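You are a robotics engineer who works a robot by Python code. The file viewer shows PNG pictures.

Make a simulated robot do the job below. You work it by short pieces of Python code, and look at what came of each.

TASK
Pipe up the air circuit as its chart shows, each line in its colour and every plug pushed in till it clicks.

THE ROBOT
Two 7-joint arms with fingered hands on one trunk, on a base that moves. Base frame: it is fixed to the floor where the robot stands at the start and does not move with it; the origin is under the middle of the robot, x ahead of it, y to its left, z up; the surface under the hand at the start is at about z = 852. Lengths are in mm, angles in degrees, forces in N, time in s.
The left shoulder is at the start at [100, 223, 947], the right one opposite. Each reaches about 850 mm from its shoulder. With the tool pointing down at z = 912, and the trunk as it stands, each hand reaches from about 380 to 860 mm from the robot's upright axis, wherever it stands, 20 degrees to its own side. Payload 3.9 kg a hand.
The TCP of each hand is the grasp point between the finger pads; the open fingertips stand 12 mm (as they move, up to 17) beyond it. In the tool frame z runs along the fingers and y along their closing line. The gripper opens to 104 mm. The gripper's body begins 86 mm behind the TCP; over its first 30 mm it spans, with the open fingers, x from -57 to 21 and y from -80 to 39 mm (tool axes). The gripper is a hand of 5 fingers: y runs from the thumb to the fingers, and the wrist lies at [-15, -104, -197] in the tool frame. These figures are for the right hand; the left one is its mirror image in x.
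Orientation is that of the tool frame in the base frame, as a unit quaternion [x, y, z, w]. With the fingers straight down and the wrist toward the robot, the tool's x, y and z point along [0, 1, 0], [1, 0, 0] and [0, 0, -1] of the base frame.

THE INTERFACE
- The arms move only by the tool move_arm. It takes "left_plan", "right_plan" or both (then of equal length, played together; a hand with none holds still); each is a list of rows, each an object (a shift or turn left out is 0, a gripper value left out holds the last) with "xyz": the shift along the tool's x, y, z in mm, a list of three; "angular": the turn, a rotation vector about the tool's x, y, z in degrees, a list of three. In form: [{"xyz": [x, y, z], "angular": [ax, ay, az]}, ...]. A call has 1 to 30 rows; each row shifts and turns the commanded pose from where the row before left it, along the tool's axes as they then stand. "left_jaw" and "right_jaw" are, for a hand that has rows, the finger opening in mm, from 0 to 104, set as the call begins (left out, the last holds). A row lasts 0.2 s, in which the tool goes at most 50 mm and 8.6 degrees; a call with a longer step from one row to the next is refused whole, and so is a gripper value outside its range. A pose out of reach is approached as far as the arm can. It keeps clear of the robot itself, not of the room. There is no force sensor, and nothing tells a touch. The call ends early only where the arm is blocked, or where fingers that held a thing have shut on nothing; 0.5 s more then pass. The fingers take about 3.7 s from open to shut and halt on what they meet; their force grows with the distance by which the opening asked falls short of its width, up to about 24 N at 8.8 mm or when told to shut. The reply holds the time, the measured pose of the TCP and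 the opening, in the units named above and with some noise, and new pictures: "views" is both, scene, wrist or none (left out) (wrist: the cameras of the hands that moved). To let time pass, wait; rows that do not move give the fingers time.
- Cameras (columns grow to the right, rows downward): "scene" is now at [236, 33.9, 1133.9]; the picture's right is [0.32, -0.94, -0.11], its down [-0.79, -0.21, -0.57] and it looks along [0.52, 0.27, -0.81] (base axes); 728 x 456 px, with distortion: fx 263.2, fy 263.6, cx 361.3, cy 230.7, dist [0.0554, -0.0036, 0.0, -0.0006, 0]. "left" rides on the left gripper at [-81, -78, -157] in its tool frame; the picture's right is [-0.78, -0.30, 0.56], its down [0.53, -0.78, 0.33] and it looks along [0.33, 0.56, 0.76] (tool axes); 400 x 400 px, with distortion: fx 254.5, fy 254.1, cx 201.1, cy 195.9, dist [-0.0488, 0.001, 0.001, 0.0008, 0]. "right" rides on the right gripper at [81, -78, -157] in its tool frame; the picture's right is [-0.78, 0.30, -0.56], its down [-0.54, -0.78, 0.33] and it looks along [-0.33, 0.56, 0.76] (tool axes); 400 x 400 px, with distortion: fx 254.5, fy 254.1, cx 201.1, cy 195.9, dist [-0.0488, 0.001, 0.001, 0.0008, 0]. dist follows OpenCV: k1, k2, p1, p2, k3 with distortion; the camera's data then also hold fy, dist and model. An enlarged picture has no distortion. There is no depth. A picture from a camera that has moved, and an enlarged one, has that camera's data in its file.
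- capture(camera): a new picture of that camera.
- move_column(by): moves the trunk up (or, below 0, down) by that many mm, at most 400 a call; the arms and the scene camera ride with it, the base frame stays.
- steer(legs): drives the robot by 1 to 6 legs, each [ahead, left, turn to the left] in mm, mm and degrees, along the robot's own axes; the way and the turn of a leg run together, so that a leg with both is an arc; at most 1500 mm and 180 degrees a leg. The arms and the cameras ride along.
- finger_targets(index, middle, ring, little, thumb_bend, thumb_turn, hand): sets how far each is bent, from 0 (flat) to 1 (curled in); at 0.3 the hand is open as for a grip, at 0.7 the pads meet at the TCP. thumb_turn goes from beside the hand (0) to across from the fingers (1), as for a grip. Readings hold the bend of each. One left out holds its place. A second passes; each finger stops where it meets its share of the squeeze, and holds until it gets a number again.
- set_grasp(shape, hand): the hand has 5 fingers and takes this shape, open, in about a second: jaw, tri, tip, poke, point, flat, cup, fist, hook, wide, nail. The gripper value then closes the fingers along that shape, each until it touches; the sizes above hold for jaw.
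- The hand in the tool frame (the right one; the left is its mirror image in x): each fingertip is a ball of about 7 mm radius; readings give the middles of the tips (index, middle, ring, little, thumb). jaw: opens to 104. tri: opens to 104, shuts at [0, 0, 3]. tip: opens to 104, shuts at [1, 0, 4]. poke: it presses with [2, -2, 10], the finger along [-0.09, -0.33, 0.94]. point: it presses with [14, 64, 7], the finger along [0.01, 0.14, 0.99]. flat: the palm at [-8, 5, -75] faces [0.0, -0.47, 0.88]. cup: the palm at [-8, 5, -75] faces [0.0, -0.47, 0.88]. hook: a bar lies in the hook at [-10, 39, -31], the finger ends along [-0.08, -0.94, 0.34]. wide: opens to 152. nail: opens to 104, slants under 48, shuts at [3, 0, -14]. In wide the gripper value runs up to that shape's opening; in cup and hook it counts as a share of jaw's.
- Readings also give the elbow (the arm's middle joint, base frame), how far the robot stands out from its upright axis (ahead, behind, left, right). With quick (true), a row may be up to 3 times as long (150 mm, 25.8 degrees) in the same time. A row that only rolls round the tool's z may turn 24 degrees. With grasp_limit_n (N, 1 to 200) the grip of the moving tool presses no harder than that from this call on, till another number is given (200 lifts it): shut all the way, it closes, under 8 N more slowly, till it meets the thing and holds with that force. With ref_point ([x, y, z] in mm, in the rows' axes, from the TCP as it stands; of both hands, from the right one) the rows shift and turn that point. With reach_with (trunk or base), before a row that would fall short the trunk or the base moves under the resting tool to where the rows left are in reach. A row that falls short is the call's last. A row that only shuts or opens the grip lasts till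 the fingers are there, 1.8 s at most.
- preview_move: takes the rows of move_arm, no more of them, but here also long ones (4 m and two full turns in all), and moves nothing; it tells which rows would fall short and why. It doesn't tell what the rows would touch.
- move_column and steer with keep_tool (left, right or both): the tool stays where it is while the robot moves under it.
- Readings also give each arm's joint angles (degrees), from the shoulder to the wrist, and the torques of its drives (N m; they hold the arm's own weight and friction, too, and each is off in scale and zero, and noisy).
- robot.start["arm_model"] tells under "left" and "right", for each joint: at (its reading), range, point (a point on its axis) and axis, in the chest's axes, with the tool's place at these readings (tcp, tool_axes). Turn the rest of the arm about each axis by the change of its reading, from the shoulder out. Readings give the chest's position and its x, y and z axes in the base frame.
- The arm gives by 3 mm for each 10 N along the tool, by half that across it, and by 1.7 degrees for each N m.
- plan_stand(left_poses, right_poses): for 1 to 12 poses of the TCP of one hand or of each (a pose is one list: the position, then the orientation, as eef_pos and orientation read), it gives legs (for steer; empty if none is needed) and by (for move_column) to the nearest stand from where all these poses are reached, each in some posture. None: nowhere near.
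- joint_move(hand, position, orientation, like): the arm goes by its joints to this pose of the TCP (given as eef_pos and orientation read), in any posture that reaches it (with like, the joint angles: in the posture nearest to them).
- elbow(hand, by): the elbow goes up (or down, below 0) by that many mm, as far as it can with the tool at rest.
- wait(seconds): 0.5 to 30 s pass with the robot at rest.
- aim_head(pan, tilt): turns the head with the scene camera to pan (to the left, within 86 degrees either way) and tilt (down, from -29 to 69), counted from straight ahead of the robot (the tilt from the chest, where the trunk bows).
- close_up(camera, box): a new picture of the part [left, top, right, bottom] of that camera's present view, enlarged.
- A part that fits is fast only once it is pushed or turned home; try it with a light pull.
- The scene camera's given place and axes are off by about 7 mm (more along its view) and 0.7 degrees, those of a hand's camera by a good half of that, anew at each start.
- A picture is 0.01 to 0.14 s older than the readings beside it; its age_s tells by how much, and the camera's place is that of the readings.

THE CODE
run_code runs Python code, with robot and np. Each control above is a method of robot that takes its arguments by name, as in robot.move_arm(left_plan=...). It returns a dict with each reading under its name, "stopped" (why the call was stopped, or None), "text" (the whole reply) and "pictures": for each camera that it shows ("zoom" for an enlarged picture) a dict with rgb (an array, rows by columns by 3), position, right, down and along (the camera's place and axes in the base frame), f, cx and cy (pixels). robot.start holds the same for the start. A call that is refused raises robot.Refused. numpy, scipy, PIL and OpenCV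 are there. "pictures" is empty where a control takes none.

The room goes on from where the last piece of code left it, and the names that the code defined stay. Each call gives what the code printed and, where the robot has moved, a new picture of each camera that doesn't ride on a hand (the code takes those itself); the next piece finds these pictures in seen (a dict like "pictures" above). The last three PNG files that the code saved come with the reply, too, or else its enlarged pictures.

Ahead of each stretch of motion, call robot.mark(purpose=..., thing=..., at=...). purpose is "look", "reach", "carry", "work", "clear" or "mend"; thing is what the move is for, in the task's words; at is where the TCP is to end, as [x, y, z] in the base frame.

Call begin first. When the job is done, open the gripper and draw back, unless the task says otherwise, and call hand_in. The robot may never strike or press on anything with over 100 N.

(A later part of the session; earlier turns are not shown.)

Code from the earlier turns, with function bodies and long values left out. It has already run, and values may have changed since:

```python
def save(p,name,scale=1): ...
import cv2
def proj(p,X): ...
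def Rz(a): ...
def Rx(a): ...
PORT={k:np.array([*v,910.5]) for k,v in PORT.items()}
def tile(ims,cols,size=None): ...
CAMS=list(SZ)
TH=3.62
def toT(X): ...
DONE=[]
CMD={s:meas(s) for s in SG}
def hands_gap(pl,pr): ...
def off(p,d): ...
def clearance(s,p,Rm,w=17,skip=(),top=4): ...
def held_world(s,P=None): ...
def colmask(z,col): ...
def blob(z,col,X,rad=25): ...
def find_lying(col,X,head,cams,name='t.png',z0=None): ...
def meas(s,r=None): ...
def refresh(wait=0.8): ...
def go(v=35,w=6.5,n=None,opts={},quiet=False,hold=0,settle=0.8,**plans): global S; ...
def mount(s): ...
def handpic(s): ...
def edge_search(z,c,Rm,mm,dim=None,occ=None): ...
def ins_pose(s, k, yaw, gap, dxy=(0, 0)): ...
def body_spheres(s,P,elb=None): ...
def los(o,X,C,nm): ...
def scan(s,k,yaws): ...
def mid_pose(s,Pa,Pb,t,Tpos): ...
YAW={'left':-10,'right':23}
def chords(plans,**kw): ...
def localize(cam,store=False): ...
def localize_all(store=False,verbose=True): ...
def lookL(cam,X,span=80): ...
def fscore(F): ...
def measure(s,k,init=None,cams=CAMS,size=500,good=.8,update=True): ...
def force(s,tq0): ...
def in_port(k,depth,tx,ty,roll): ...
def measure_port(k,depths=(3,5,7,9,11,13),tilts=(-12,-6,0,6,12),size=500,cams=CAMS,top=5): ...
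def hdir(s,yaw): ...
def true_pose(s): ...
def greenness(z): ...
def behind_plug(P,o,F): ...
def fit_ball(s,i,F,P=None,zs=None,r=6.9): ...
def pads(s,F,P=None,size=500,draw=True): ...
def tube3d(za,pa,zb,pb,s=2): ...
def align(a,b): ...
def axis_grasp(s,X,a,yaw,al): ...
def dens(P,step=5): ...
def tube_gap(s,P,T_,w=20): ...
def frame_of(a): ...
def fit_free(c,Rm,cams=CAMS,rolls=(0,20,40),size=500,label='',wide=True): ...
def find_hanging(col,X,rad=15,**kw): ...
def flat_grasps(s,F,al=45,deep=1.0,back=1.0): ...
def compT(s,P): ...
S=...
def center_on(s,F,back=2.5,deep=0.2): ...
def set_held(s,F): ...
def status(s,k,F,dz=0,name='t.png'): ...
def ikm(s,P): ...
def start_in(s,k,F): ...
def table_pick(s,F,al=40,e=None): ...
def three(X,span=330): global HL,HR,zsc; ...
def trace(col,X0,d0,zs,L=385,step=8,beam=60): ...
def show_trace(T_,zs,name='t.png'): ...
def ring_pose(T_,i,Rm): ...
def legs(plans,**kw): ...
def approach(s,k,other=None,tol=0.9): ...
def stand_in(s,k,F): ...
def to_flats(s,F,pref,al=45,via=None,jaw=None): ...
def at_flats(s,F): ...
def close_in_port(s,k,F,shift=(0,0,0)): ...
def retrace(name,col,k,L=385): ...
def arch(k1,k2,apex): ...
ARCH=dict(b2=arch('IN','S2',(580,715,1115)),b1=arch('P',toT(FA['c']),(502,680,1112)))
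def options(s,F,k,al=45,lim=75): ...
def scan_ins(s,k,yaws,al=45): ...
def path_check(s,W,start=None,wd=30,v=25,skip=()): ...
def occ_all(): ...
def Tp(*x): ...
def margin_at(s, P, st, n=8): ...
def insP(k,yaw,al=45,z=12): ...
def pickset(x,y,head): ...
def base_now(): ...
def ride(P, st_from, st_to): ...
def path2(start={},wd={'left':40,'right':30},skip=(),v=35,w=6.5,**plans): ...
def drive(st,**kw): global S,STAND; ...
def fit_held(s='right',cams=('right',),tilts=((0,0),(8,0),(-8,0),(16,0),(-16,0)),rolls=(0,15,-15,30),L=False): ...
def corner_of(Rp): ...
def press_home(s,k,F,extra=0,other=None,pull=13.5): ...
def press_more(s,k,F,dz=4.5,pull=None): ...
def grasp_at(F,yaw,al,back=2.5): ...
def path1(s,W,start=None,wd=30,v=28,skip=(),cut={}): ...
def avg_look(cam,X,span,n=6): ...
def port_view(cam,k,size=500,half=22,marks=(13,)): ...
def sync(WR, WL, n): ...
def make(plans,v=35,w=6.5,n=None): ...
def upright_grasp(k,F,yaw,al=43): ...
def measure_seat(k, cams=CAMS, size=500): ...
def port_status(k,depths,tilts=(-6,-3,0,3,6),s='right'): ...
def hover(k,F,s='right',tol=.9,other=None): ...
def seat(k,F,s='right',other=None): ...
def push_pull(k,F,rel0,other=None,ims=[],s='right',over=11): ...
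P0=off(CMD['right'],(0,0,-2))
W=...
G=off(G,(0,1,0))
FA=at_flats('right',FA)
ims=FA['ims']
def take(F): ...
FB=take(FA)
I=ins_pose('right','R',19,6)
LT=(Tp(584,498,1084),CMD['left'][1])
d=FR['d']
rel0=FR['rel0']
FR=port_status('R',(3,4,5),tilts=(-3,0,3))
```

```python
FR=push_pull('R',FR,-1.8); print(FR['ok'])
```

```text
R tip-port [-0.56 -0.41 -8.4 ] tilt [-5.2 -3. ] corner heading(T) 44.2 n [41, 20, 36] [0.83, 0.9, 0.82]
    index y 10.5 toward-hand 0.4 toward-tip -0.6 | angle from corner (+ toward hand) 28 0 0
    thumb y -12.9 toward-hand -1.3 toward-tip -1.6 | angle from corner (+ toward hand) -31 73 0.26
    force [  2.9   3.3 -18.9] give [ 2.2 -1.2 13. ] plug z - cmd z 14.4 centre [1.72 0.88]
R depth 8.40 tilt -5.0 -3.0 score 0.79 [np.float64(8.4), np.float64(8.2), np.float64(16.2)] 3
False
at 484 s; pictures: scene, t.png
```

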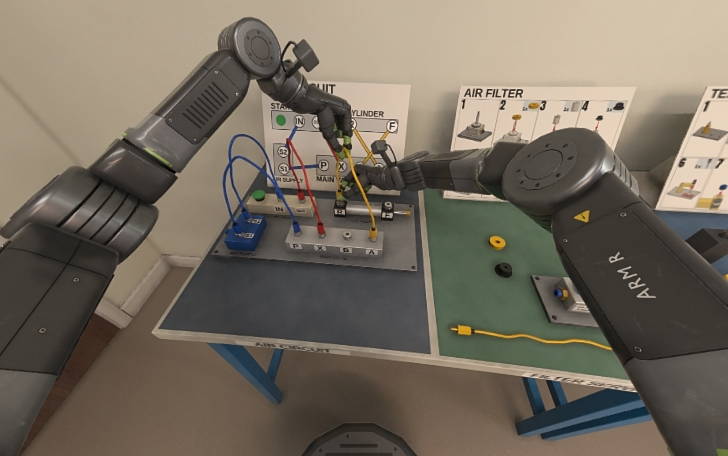

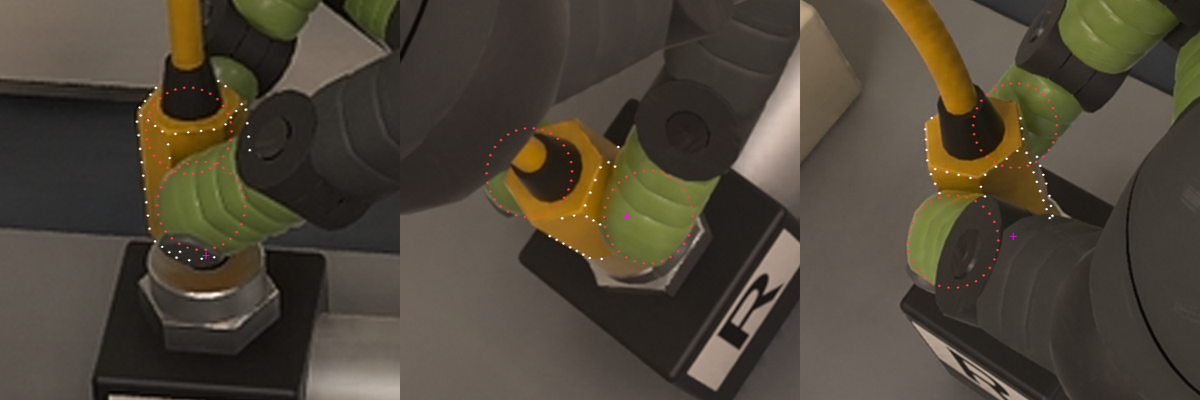

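```python
def finish(k,F,rel0,s='right'):
    zc=PORT[k][2]+25-13.7-rel0; ims=[]
    e=np.r_[np.clip(1.8*(PORT[k][:2]-F['c'][:2]),-4,4),0]
    go(**{s:[(CMD[s][0]+e,CMD[s][1])]},n=3,settle=0.2,quiet=True)
    F=port_status(k,(8,10,12,13,14),tilts=(-3,0,3)); x=measure_seat(k); ims=F['ims']+[port_view('scene',k)]; F['ok']=False
    if x[0]>12.1:
        go(**{s:[(np.r_[CMD[s][0][:2]-.6*e[:2],zc+2.3],CMD[s][1])]},n=4,settle=0.2,quiet=True)
        F=port_status(k,(10,12,13,14),tilts=(-3,0,3)); x=measure_seat(k); ims=ims+F['ims']+[port_view('scene',k)]; F['ok']=x[0]>12.1
    save(tile(ims,4),'t.png',.8); return F
FR=finish('R',FR,-1.8); print(FR['ok'])
```

```text
R tip-port [ -0.95  -1.34 -13.97] tilt [-2.  -3.6] corner heading(T) 44.8 n [42, 31, 38] [0.8, 0.8, 0.8]
    index y 10.7 toward-hand 0.5 toward-tip -2.3 | angle from corner (+ toward hand) 29 0 0
    thumb y -12.8 toward-hand -0.7 toward-tip -3.5 | angle from corner (+ toward hand) -29 69 0.31
    force [ -0.7   0.6 -12.6] give [ 3.  -0.4  9. ] plug z - cmd z 8.9 centre [-0.07  0.25]
R depth 11.40 tilt 0.0 0.0 score 0.76 [np.float64(11.4), np.float64(11.6), np.float64(11.4)] 3
False
at 485 s; pictures: scene, t.png
```

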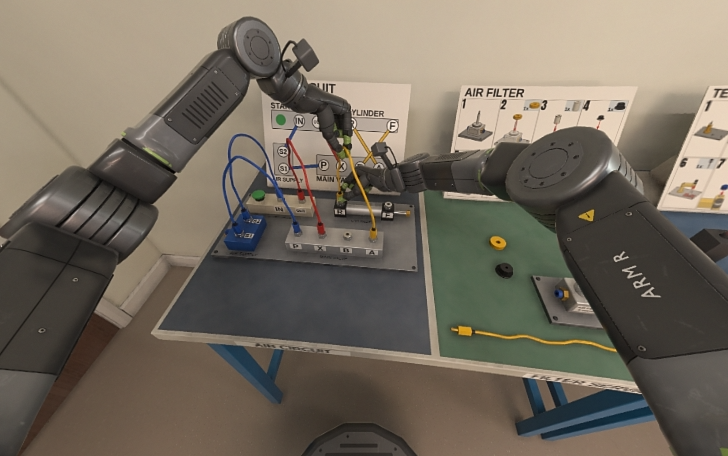

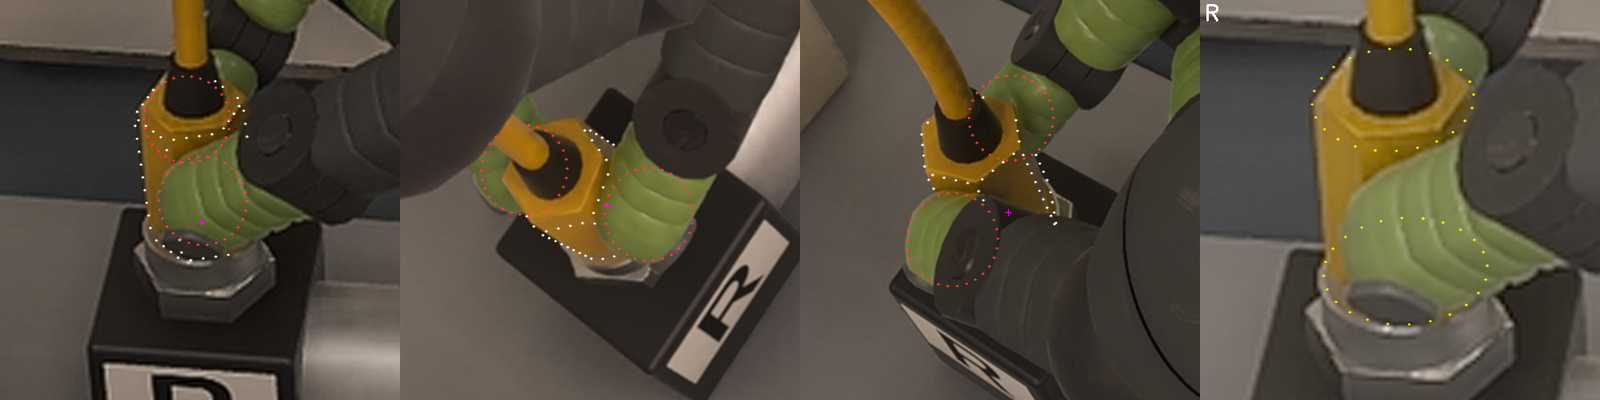

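```python
def finish(k,F,rel0,dz=0,s='right',back=(0,0)):
    zc=PORT[k][2]+25-13.7-rel0; ims=[]
    e=np.r_[np.clip(1.8*(PORT[k][:2]-F['c'][:2]),-4,4),0]
    go(**{s:[(CMD[s][0]+e-[0,0,dz],CMD[s][1])]},n=3,settle=0.2,quiet=True)
    F=port_status(k,(8,10,12,13,14),tilts=(-3,0,3)); x=measure_seat(k); ims=F['ims']+[port_view('scene',k)]; F['ok']=False
    if x[0]>12.3:
        go(**{s:[(np.r_[CMD[s][0][:2]-.6*e[:2]+back,zc+2.3],CMD[s][1])]},n=4,settle=0.2,quiet=True)
        F=port_status(k,(10,12,13,14),tilts=(-3,0,3)); x=measure_seat(k); ims=ims+F['ims']+[port_view('scene',k)]; F['ok']=x[0]>12.1
    save(tile(ims,4),'t.png',.8); return F
FR=finish('R',FR,-1.3,4.5,back=(2,1)); print(FR['ok'])
```

```text
R tip-port [ -0.89  -0.23 -11.32] tilt [-3.5 -0.7] corner heading(T) 44.4 n [35, 33, 36] [0.76, 0.88, 0.82]
    index y 10.3 toward-hand 0.3 toward-tip -0.7 | angle from corner (+ toward hand) 28 8 0.04
    thumb y -12.8 toward-hand -1.2 toward-tip -0.2 | angle from corner (+ toward hand) -31 70 0.28
    force [ -1.6   0.7 -15.9] give [ 4.4  1.2 12.9] plug z - cmd z 16.0 centre [0.62 0.09]
R depth 11.40 tilt -2.0 0.0 score 0.74 [np.float64(11.4), np.float64(12.4), np.float64(14.0)] 3
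False
at 486 s; pictures: scene, t.png
```

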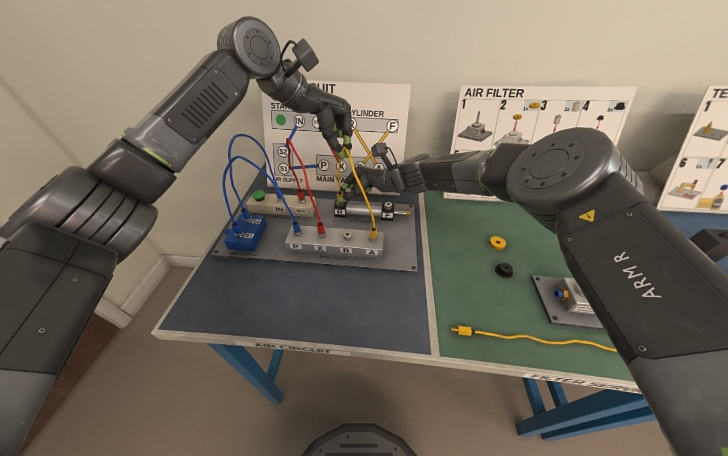

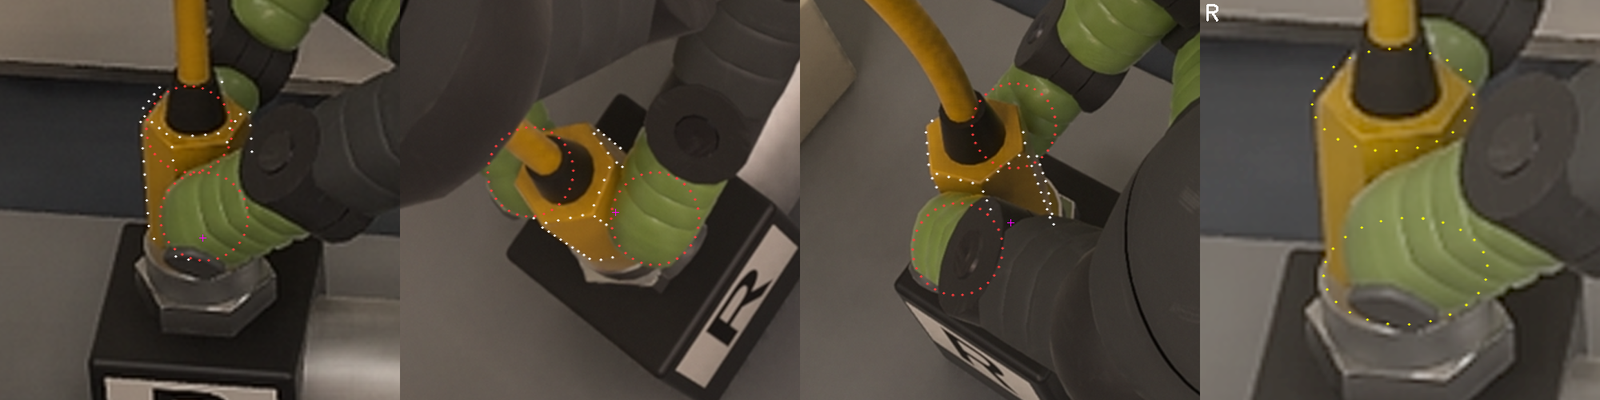

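```python
localize_all()
save(tile([port_view(c,'R',660,20) for c in CAMS]+[port_view('scene','OUT',660,20),port_view('scene','A',660,20),port_view('right','OUT',660,20)],3),'t.png')
print(clearance('right',*true_pose('right'),12,skip=['R']),np.round(S['right_joint angles']))
```

```text
scene {'B': 0.03, 'F': 0.02}
  left {'B': 0.02}
  right {}
[('little/cyl', 15.0), ('index/cyl', 15.8), ('thumb/cyl', 15.9), ('ring/cyl', 19.5)] [  98.    5. -143.   49. -144.  -26.  -36.]
at 486 s; pictures: t.png
```

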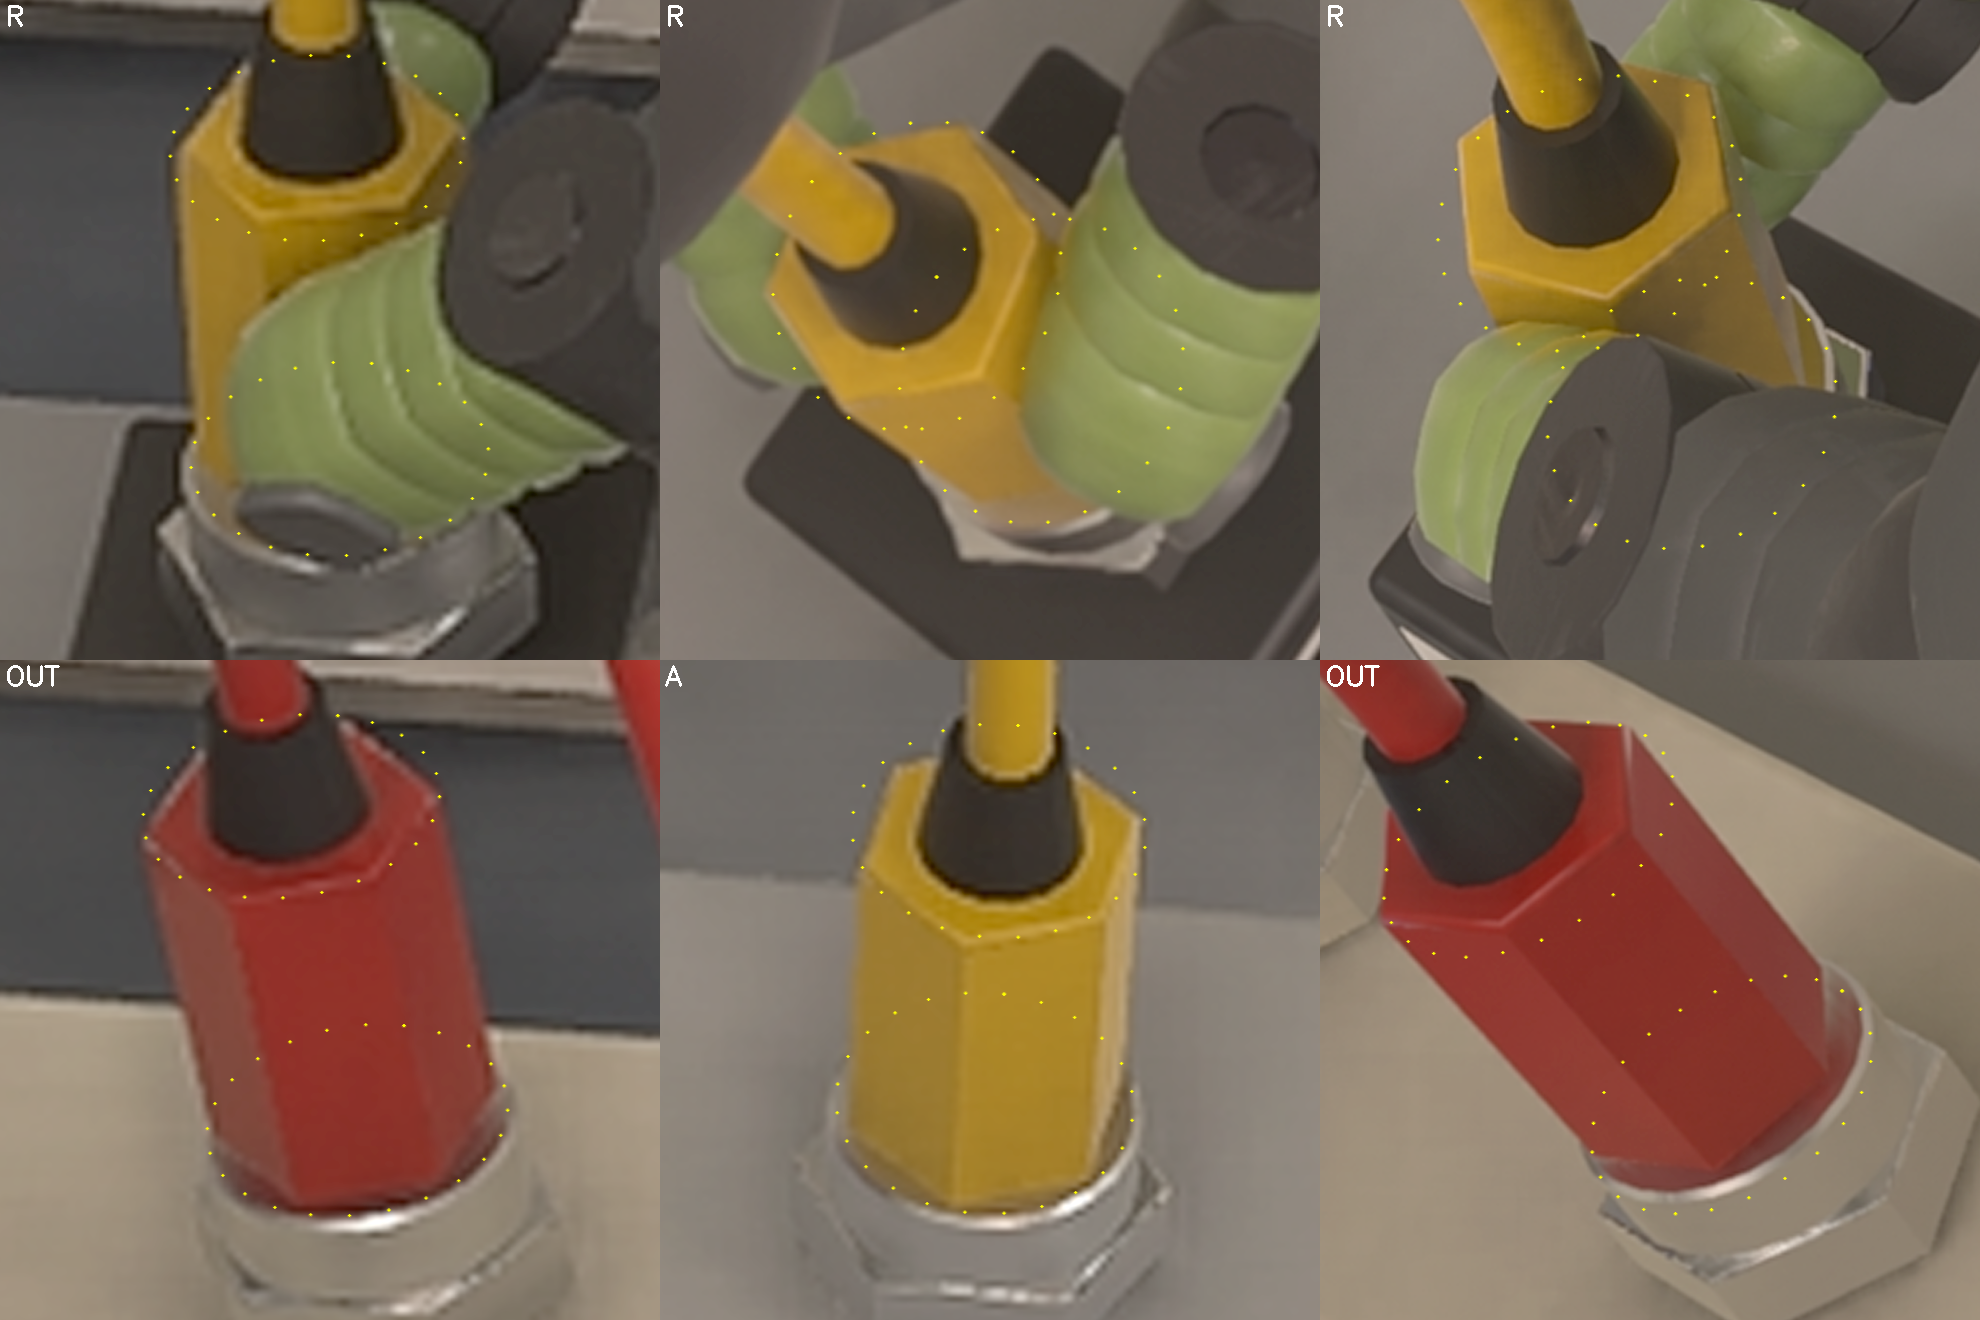

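```python
go(left=[off(CMD['left'],(4,3,-9))],right=[off(CMD['right'],(-1,0,-1))],n=3,settle=0.2,quiet=True)
FR=port_status('R',(10,11,12,13,14),tilts=(-3,0,3)); x=measure_seat('R')
save(tile([port_view(c,'R',660,20) for c in CAMS],3),'t.png'); save(lookL('scene',Tp(590,500,1010),300),'z1.png',1.5)
```

```text
R tip-port [ -0.8   -0.33 -13.55] tilt [-2.4 -0.4] corner heading(T) 42.8 n [39, 32, 37] [0.82, 0.87, 0.79]
    index y 10.4 toward-hand 0.4 toward-tip 0.4 | angle from corner (+ toward hand) 27 0 0
    thumb y -12.6 toward-hand -1.1 toward-tip -1.6 | angle from corner (+ toward hand) -29 69 0.21
    force [ -2.4  -0.  -17.6] give [ 3.8 -0.4 12.3] plug z - cmd z 14.8 centre [ 0.26 -0.14]
R depth 13.00 tilt 0.0 0.5 score 0.78 [np.float64(13.0), np.float64(13.1), np.float64(13.2)] 3
at 487 s; pictures: scene, t.png, z1.png
```

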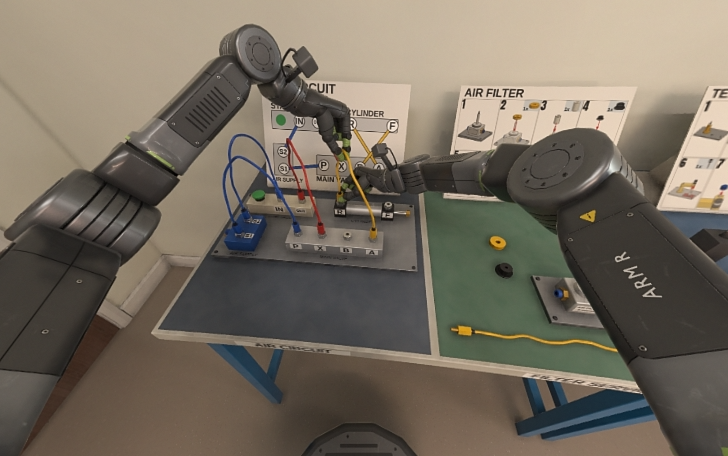

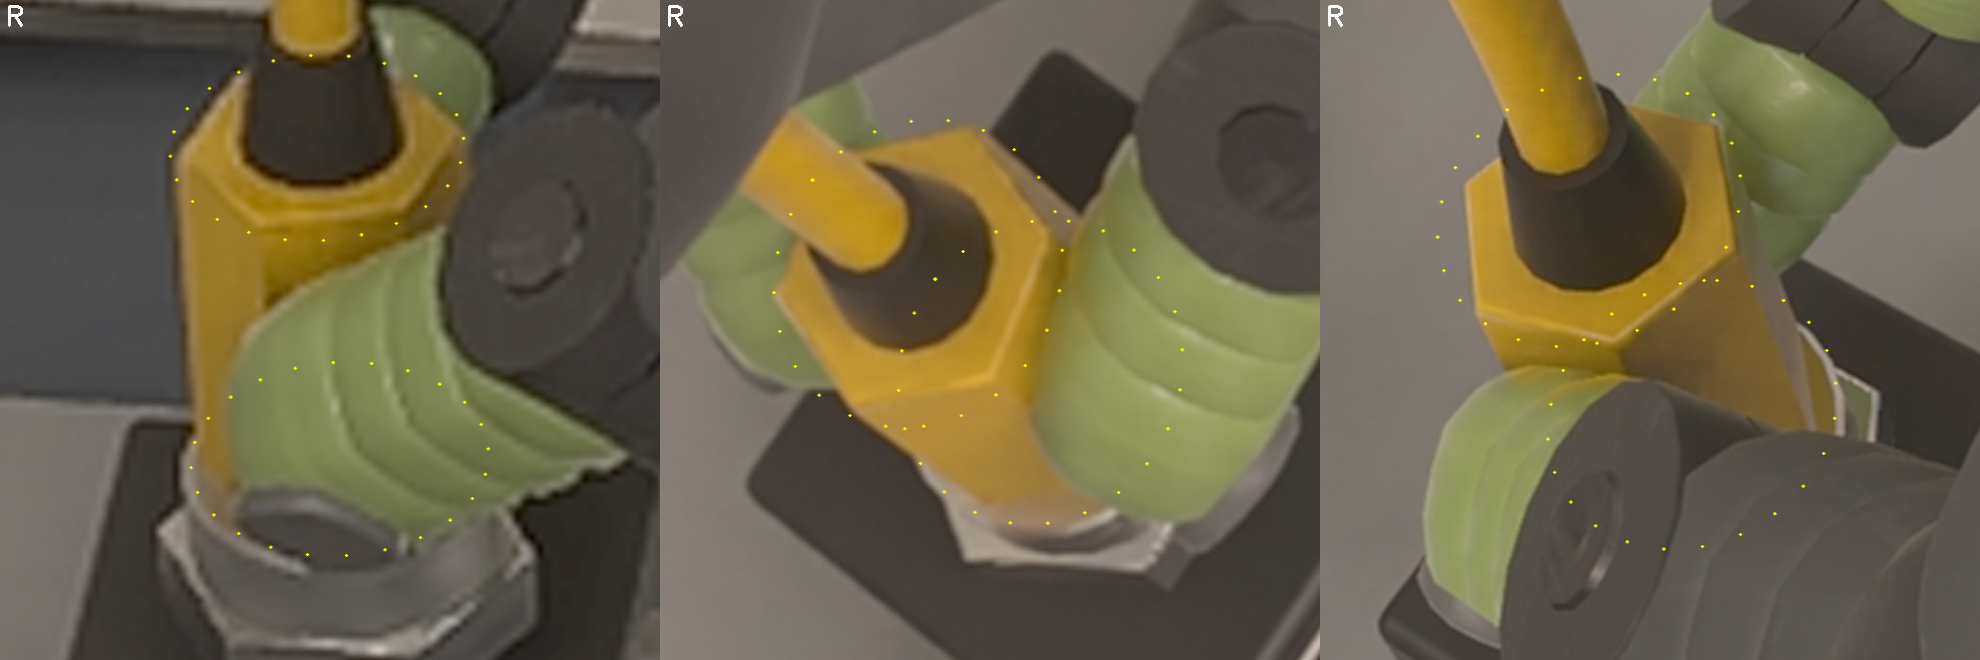

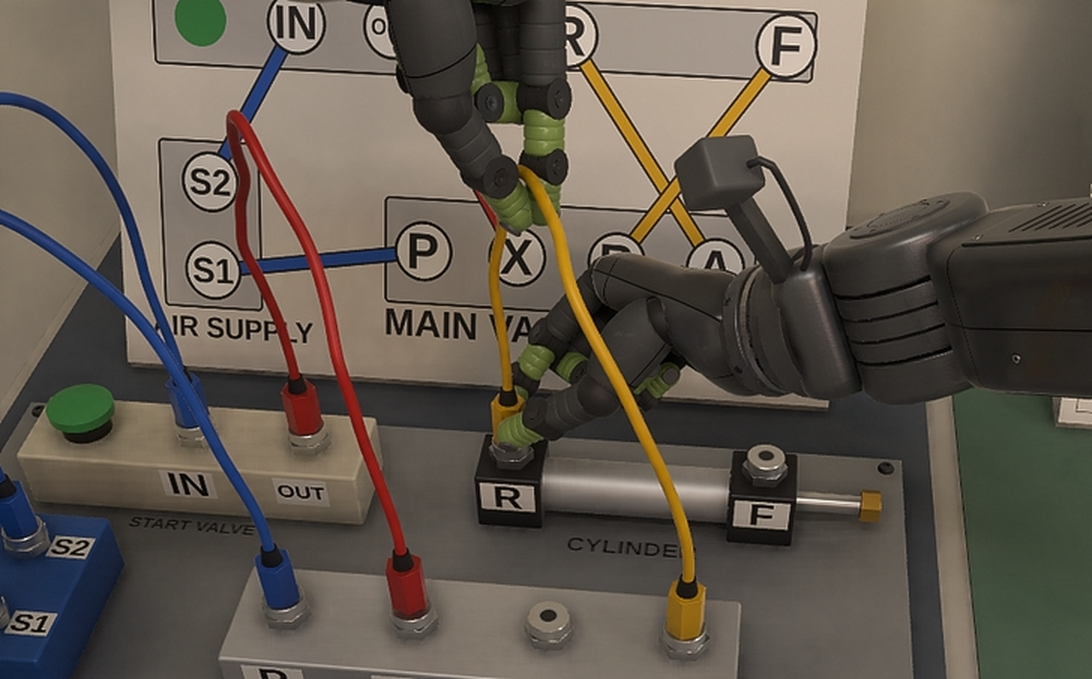

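```python
robot.mark(purpose='work',thing='light pull on the plug in R',at=(CMD['right'][0]+[0,0,17]).round().tolist())
go(right=[(CMD['right'][0]+[4.2,1.2,17.3],CMD['right'][1])],n=5,settle=0.2,quiet=True)
FR=port_status('R',(10,11,12,13,14),tilts=(-3,0,3)); x=measure_seat('R'); ims=[port_view('scene','R',660,20)]
robot.mark(purpose='clear',thing='plug in R',at=(CMD['right'][0]+[10,-25,10]).round().tolist())
go(right=[off(CMD['right'],(0,0,-1.5))],n=1,hold=2,opts=dict(right_jaw=30),settle=0.2,quiet=True)
localize_all(verbose=False); measure_seat('R'); measure_seat('R',['scene','left'])
save(tile(ims+[port_view(c,'R',660,20) for c in ('scene','right')],3),'t.png')
```

```text
R tip-port [ -0.18  -0.28 -13.65] tilt [-2.4 -1.1] corner heading(T) 45.6 n [39, 28, 34] [0.85, 0.84, 0.92]
    index y 10.4 toward-hand 0.0 toward-tip -2.6 | angle from corner (+ toward hand) 27 10 0.04
    thumb y -13.2 toward-hand -0.6 toward-tip -2.7 | angle from corner (+ toward hand) -29 69 0.19
    force [-0.   0.7  1.3] give [ 0.6 -0.4 -1.1] plug z - cmd z -2.6 centre [0.84 0.18]
R depth 12.90 tilt -2.0 -0.5 score 0.80 [np.float64(13.2), np.float64(13.8), np.float64(12.9)] 3
R depth 12.85 tilt 0.0 0.0 score 0.80 [np.float64(12.8), np.float64(12.9), np.float64(12.8)] 3
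R depth 12.55 tilt -0.5 0.0 score 0.81 [np.float64(12.9), np.float64(12.6), np.float64(12.5)] 2
at 489 s; pictures: scene, t.png
```

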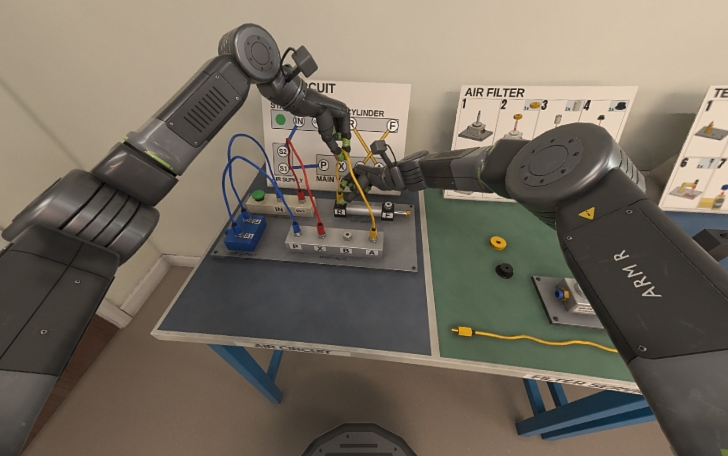

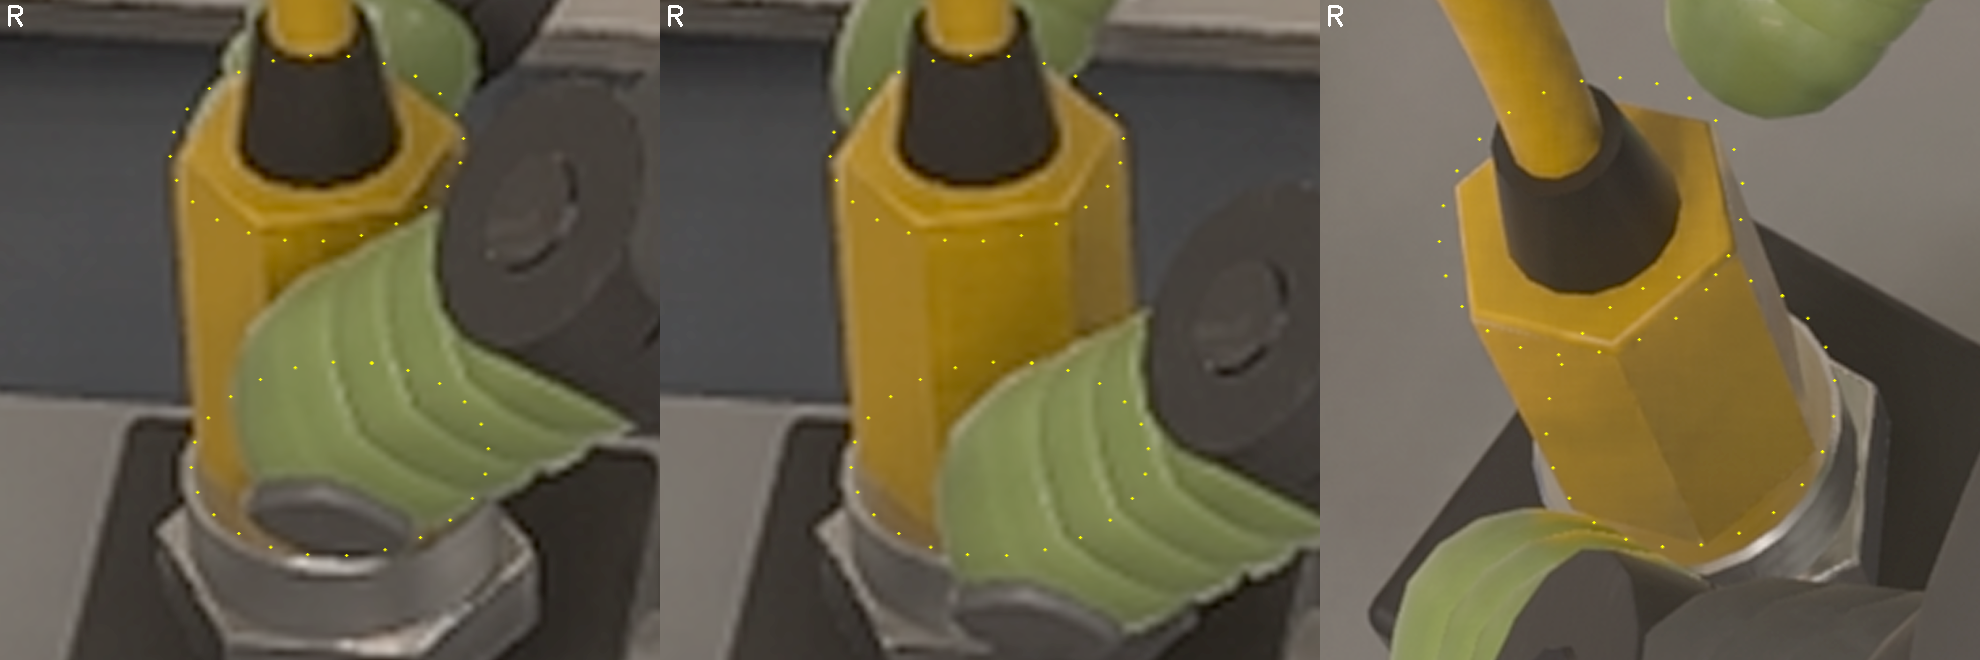

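```python
def seat_view(cam,k,roll,size=660,half=13,depths=(13,),n=10,zc=2):
    z=avg_look(cam,PORT[k]+[0,0,8],50,n); ppm=z['f']/((PORT[k]-z['position'])@z['along']); cc=proj(z,PORT[k]+[0,0,zc])[0]; sc_=size/(2*half*ppm)
    M=np.array([[sc_,0,size/2-sc_*cc[0]],[0,sc_,size/2-sc_*cc[1]]]); im=cv2.warpAffine(z['rgb'],M,(size,size),flags=cv2.INTER_CUBIC).astype(float)
    im=np.clip((im-10)*1.75,0,255).astype(np.uint8); t=np.radians(roll+TH+np.arange(6)*60)
    for d in depths:
        for q in proj(z,PORT[k]+np.c_[8.66*np.cos(t),8.66*np.sin(t),13-d+0*t]): cv2.circle(im,tuple(np.round(((q-cc)*sc_+size/2)*8).astype(int).tolist()),20,(0,255,255),-1,cv2.LINE_AA,3)
    t=np.linspace(0,2*np.pi,25)
    for q in proj(z,PORT[k]+np.c_[9.5*np.cos(t),9.5*np.sin(t),0*t]): cv2.circle(im,tuple(np.round(((q-cc)*sc_+size/2)*8).astype(int).tolist()),10,(255,0,255),-1,cv2.LINE_AA,3)
    cv2.putText(im,k,(5,25),0,0.9,(255,255,255),2); return im
save(tile([seat_view('scene','R',44),seat_view('scene','OUT',44),seat_view('scene','A',50),seat_view('right','R',44),seat_view('left','R',44),seat_view('left','OUT',44)],3),'t.png')
```

```text
at 489 s; pictures: t.png
```

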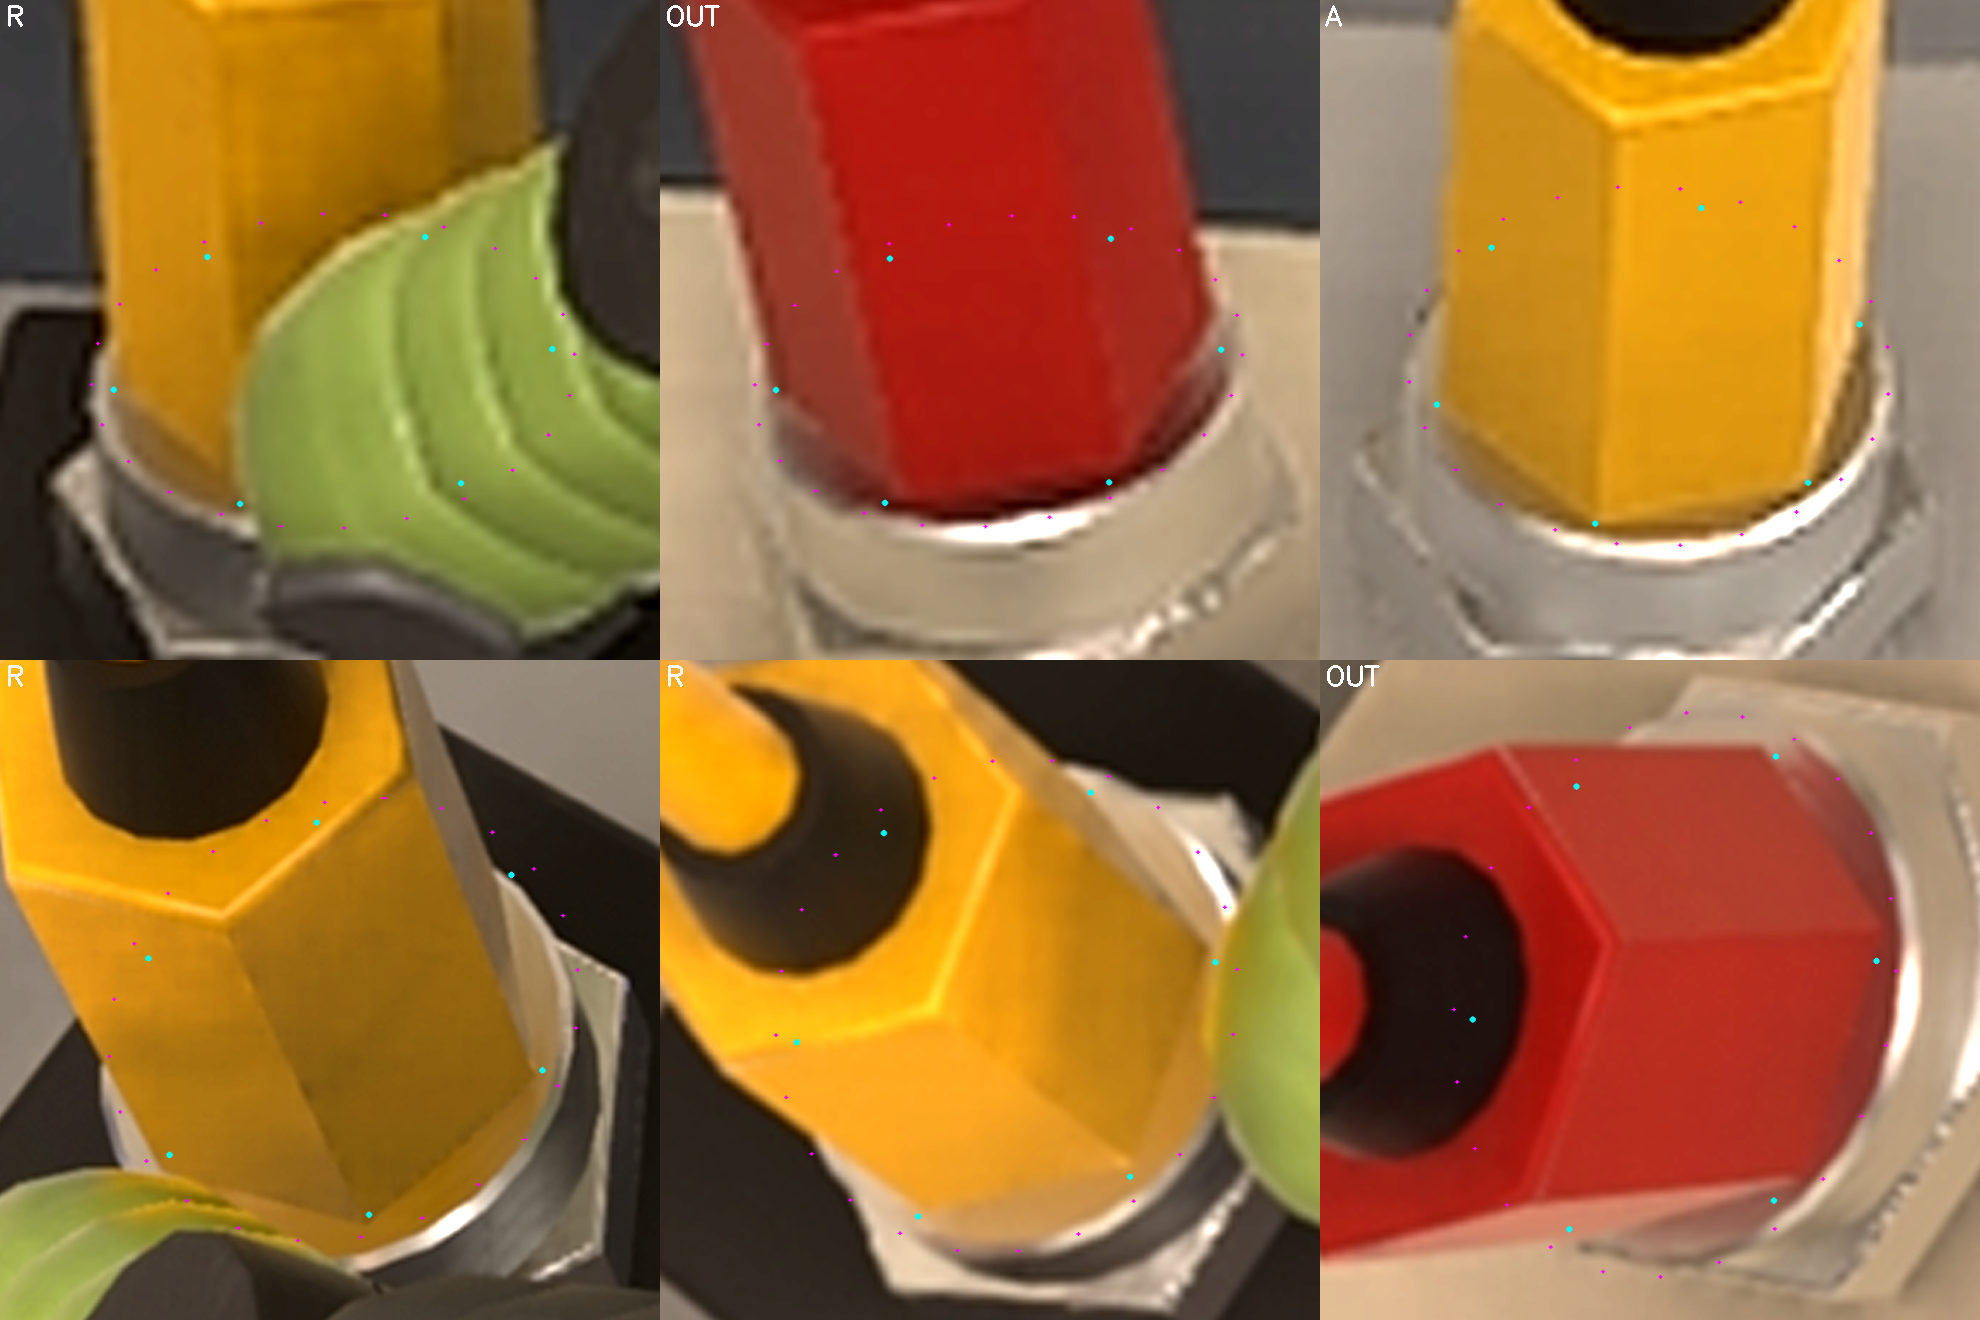

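```python
DONE.append('R'); ARCH['y1']=arch('A','R',(583,495,1100))
xs=measure_seat('X'); Rm=frame_of(np.array([np.radians(xs[1]),np.radians(xs[2]),-1]))@Rz(xs[3]); print(corner_of(Rm))
FX=dict(c=PORT['X']+[0,0,14.2],a=np.array([0,0,-1.]),R=align(Rm[:,2],np.array([0,0,-1.]))@Rm)
P0=CMD['right']; G=grasp_at(FX,-22,45,back=3); G=(G[0]-[2.8,1,1],G[1])
W=[off(P0,26*hdir('right',19)+[0,0,12]),mid_pose('right',P0,G,.05,(625,445,955)),mid_pose('right',P0,G,.15,(570,385,960)),mid_pose('right',P0,G,.4,(495,368,960)),mid_pose('right',P0,G,.75,(445,410,955)),mid_pose('right',P0,G,1,(452,475,945)),off(G,38*hdir('right',-22)+[-2,0,5]),G]
path1('right',W,v=33)
```

```text
X depth 9.55 tilt 2.0 0.0 score 0.66 [np.float64(9.6), np.float64(9.6), np.float64(9.5)] 3
2.3800000000000168
every row is in reach
right 
0 [645. 513. 926.] [('thumb/R', 6.3), ('index/R', 9.8)] [('y1', 22, 'thumb')] 38
1 [647. 490. 937.] [('index/R', 20.1), ('thumb/R', 27.5)] [] 60
2 [635. 463. 950.] [('little/F', 32.5), ('ring/F', 39.3)] [] 90
3 [619. 436. 956.] [('little/F', 39.4), ('ring/F', 42.8)] [] 101
4 [600. 410. 959.] [('index/F', 42.6), ('thumb/A', 45.3)] [] 116
5 [576. 388. 960.] [('thumb/A', 38.0), ('index/F', 51.7)] [] 129
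6 [546. 376. 960.] [('thumb/A', 40.6), ('index/A', 49.1)] [] 141
7 [515. 369. 960.] [('index/A', 42.3), ('thumb/A', 49.0)] [] 156
8 [484. 371. 960.] [('index/A', 42.3), ('index/main', 59.4)] [] 169
9 [457. 388. 958.] [('index/A', 39.1), ('index/main', 54.6)] [] 174
10 [445. 412. 955.] [('index/A', 32.6), ('index/main', 54.3)] [] 168
11 [448. 444. 950.] [('index/A', 24.4), ('mid/A', 39.2)] [] 151
12 [452. 476. 945.] [('index/A', 26.0), ('mid/A', 33.5)] [] 139
13 [475. 497. 938.] [('mid/A', 16.3), ('ring/A', 18.7)] [] 120
14 [499. 517. 933.] [('little/A', 10.3), ('ring/A', 10.9)] [('y1', 20, 'little')] 100
15 [511. 540. 929.] [('index/X', 6.6), ('thumb/X', 11.7)] [('r', 19, 'index')] 88
16 [515. 552. 928.] [('index/X', 1.5), ('thumb/X', 7.5)] [('r', 15, 'index')] 85
at 489 s; pictures: scene, 4831_zoom.png, 4833_zoom.png, 4835_zoom.png
```

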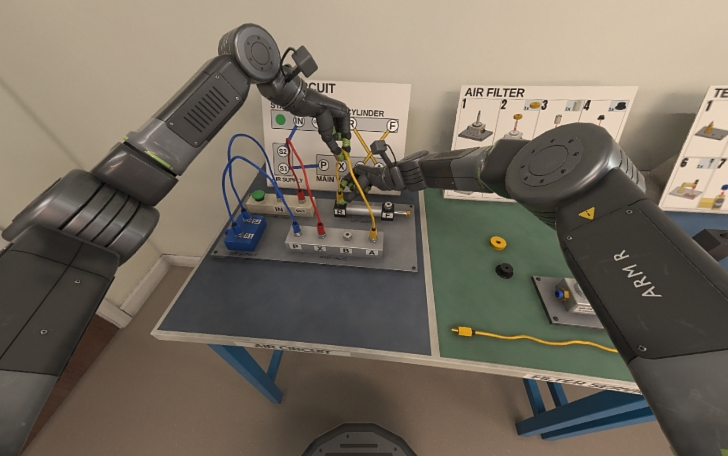

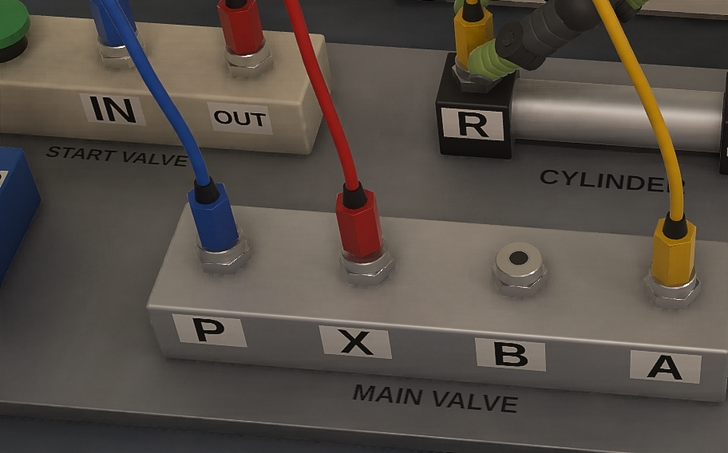

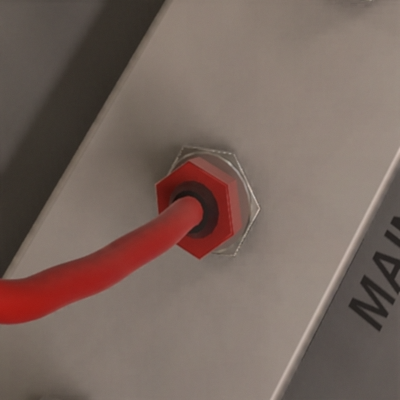

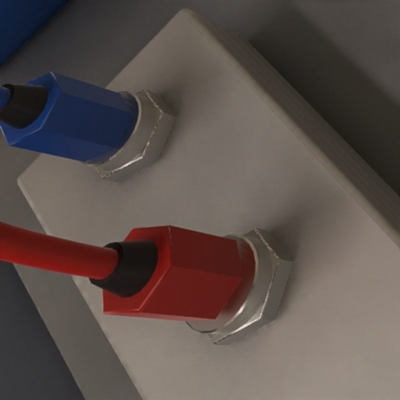

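```python
G=grasp_at(FX,-26,45,back=3); G=(G[0]-[2.3,1,1],G[1]); YAW['right']=-26.
W=[off(P0,26*hdir('right',19)+[0,0,12]),mid_pose('right',P0,G,.05,(625,445,955)),mid_pose('right',P0,G,.15,(570,388,960)),mid_pose('right',P0,G,.4,(495,372,960)),mid_pose('right',P0,G,.75,(445,412,955)),mid_pose('right',P0,G,1,(450,478,945)),off(G,38*hdir('right',-26)+[-2,0,5]),G]
L0=CMD['left']; WL=[off(L0,(0,3,45)),off(L0,(-3,25,80)),off(L0,(-10,80,90))]
path2(v=33,right=W,left=WL)
robot.mark(purpose='clear',thing='yellow line R-A',at=WL[-1][0].round().tolist())
go(left=[off(L0,(0,0,4))],n=1,hold=2,opts=dict(left_jaw=40),settle=0,quiet=True)
robot.mark(purpose='mend',thing='red plug in X, drawn out 2 mm by the pull',at=G[0].round().tolist())
go(right=W,left=WL,v=33)
FX=at_flats('right',FX); three(Tp(560,520,1000),420)
```

```text
every row is in reach
left fingertips at the last pose, as now bent (base frame): [[540.0, 614.0, 1163.0], [552.0, 644.0, 1219.0], [560.0, 659.0, 1219.0], [566.0, 671.0, 1219.0], [538.0, 624.0, 1163.0]]
right fingertips at the last pose, as now bent (base frame): [[503.0, 580.0, 926.0], [463.0, 546.0, 961.0], [453.0, 531.0, 954.0], [448.0, 520.0, 950.0], [462.0, 597.0, 928.0]]
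0 ('r', [645, 513, 926], ('thumb/R', 6.3), [('y1', 22, 'thumb')]) ('l', [588, 501, 1079], '', [('y1', 6, 'mid')]) 37
1 ('r', [647, 490, 937], ('index/R', 20.3), []) ('l', [588, 501, 1086], '', [('y1', 11, 'mid')]) 59
2 ('r', [635, 462, 950], ('little/F', 32.6), []) ('l', [588, 502, 1096], '', [('y1', 13, 'index')]) 88
3 ('r', [619, 435, 956], ('little/F', 39.6), []) ('l', [588, 502, 1105], '', [('y1', 14, 'index')]) 119
4 ('r', [599, 410, 959], ('index/F', 43.0), []) ('l', [588, 503, 1114], '', [('y1', 18, 'index')]) 141
5 ('r', [573, 390, 960], ('thumb/A', 35.2), []) ('l', [588, 505, 1124], '', [('y1', 23, 'index')]) 161
6 ('r', [543, 379, 960], ('thumb/A', 37.5), []) ('l', [588, 508, 1132], '', []) 181
7 ('r', [511, 373, 960], ('index/A', 39.0), []) ('l', [587, 512, 1141], '', []) 203
8 ('r', [481, 375, 960], ('index/A', 38.9), []) ('l', [586, 518, 1148], '', []) 222
9 ('r', [455, 392, 958], ('index/A', 38.1), []) ('l', [585, 525, 1154], '', []) 234
10 ('r', [445, 414, 955], ('index/A', 33.4), []) ('l', [584, 533, 1158], '', []) 237
11 ('r', [447, 445, 950], ('index/A', 25.9), []) ('l', [583, 542, 1161], '', []) 227
12 ('r', [450, 477, 945], ('index/A', 29.2), []) ('l', [582, 551, 1162], '', []) 214
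13 ('r', [471, 499, 938], ('mid/A', 21.5), []) ('l', [581, 561, 1164], '', []) 190
14 ('r', [497, 518, 933], ('ring/A', 15.2), []) ('l', [579, 570, 1165], '', []) 164
15 ('r', [511, 540, 929], ('index/X', 7.4), [('r', 20, 'index')]) ('l', [578, 577, 1165], '', []) 147
16 ('r', [516, 552, 928], ('index/X', 1.6), [('r', 16, 'index')]) ('l', [578, 581, 1165], '', []) 140
right at [481.4 585.  930.8] err [1.5 1.6 2.9] (reply [1.9 3.4 2. ] ) rot [ 0.7  0.  -0. ] w 31.5 q [  87   13 -105  101 -157   72  -24] elb [ 353  194 1138]
left at [ 541.   619.1 1165.1] err [0.9 2.7 0.1] (reply [-0.1  3.7  1. ] ) rot [-0.3 -0.4 -0.2] w 40.0 q [ 94  24 -53  57  92 -87  -1] elb [ 234  804 1193]
 T [519.9 556.3 921.9] axis [-0.01 -0.02 -1.  ] n [10, 67, 67] [0.84, 0.64, 0.86] off 0.37
    index y 22.8 toward-hand 0.1 toward-tip -5.0 | angle from corner (+ toward hand) -25 66 0.28
    thumb y -23.5 toward-hand -0.3 toward-tip -5.7 | angle from corner (+ toward hand) 25 63 0.2
    corner angle 25.4
at 495 s; pictures: scene, t.png, z1.png, h.png
```

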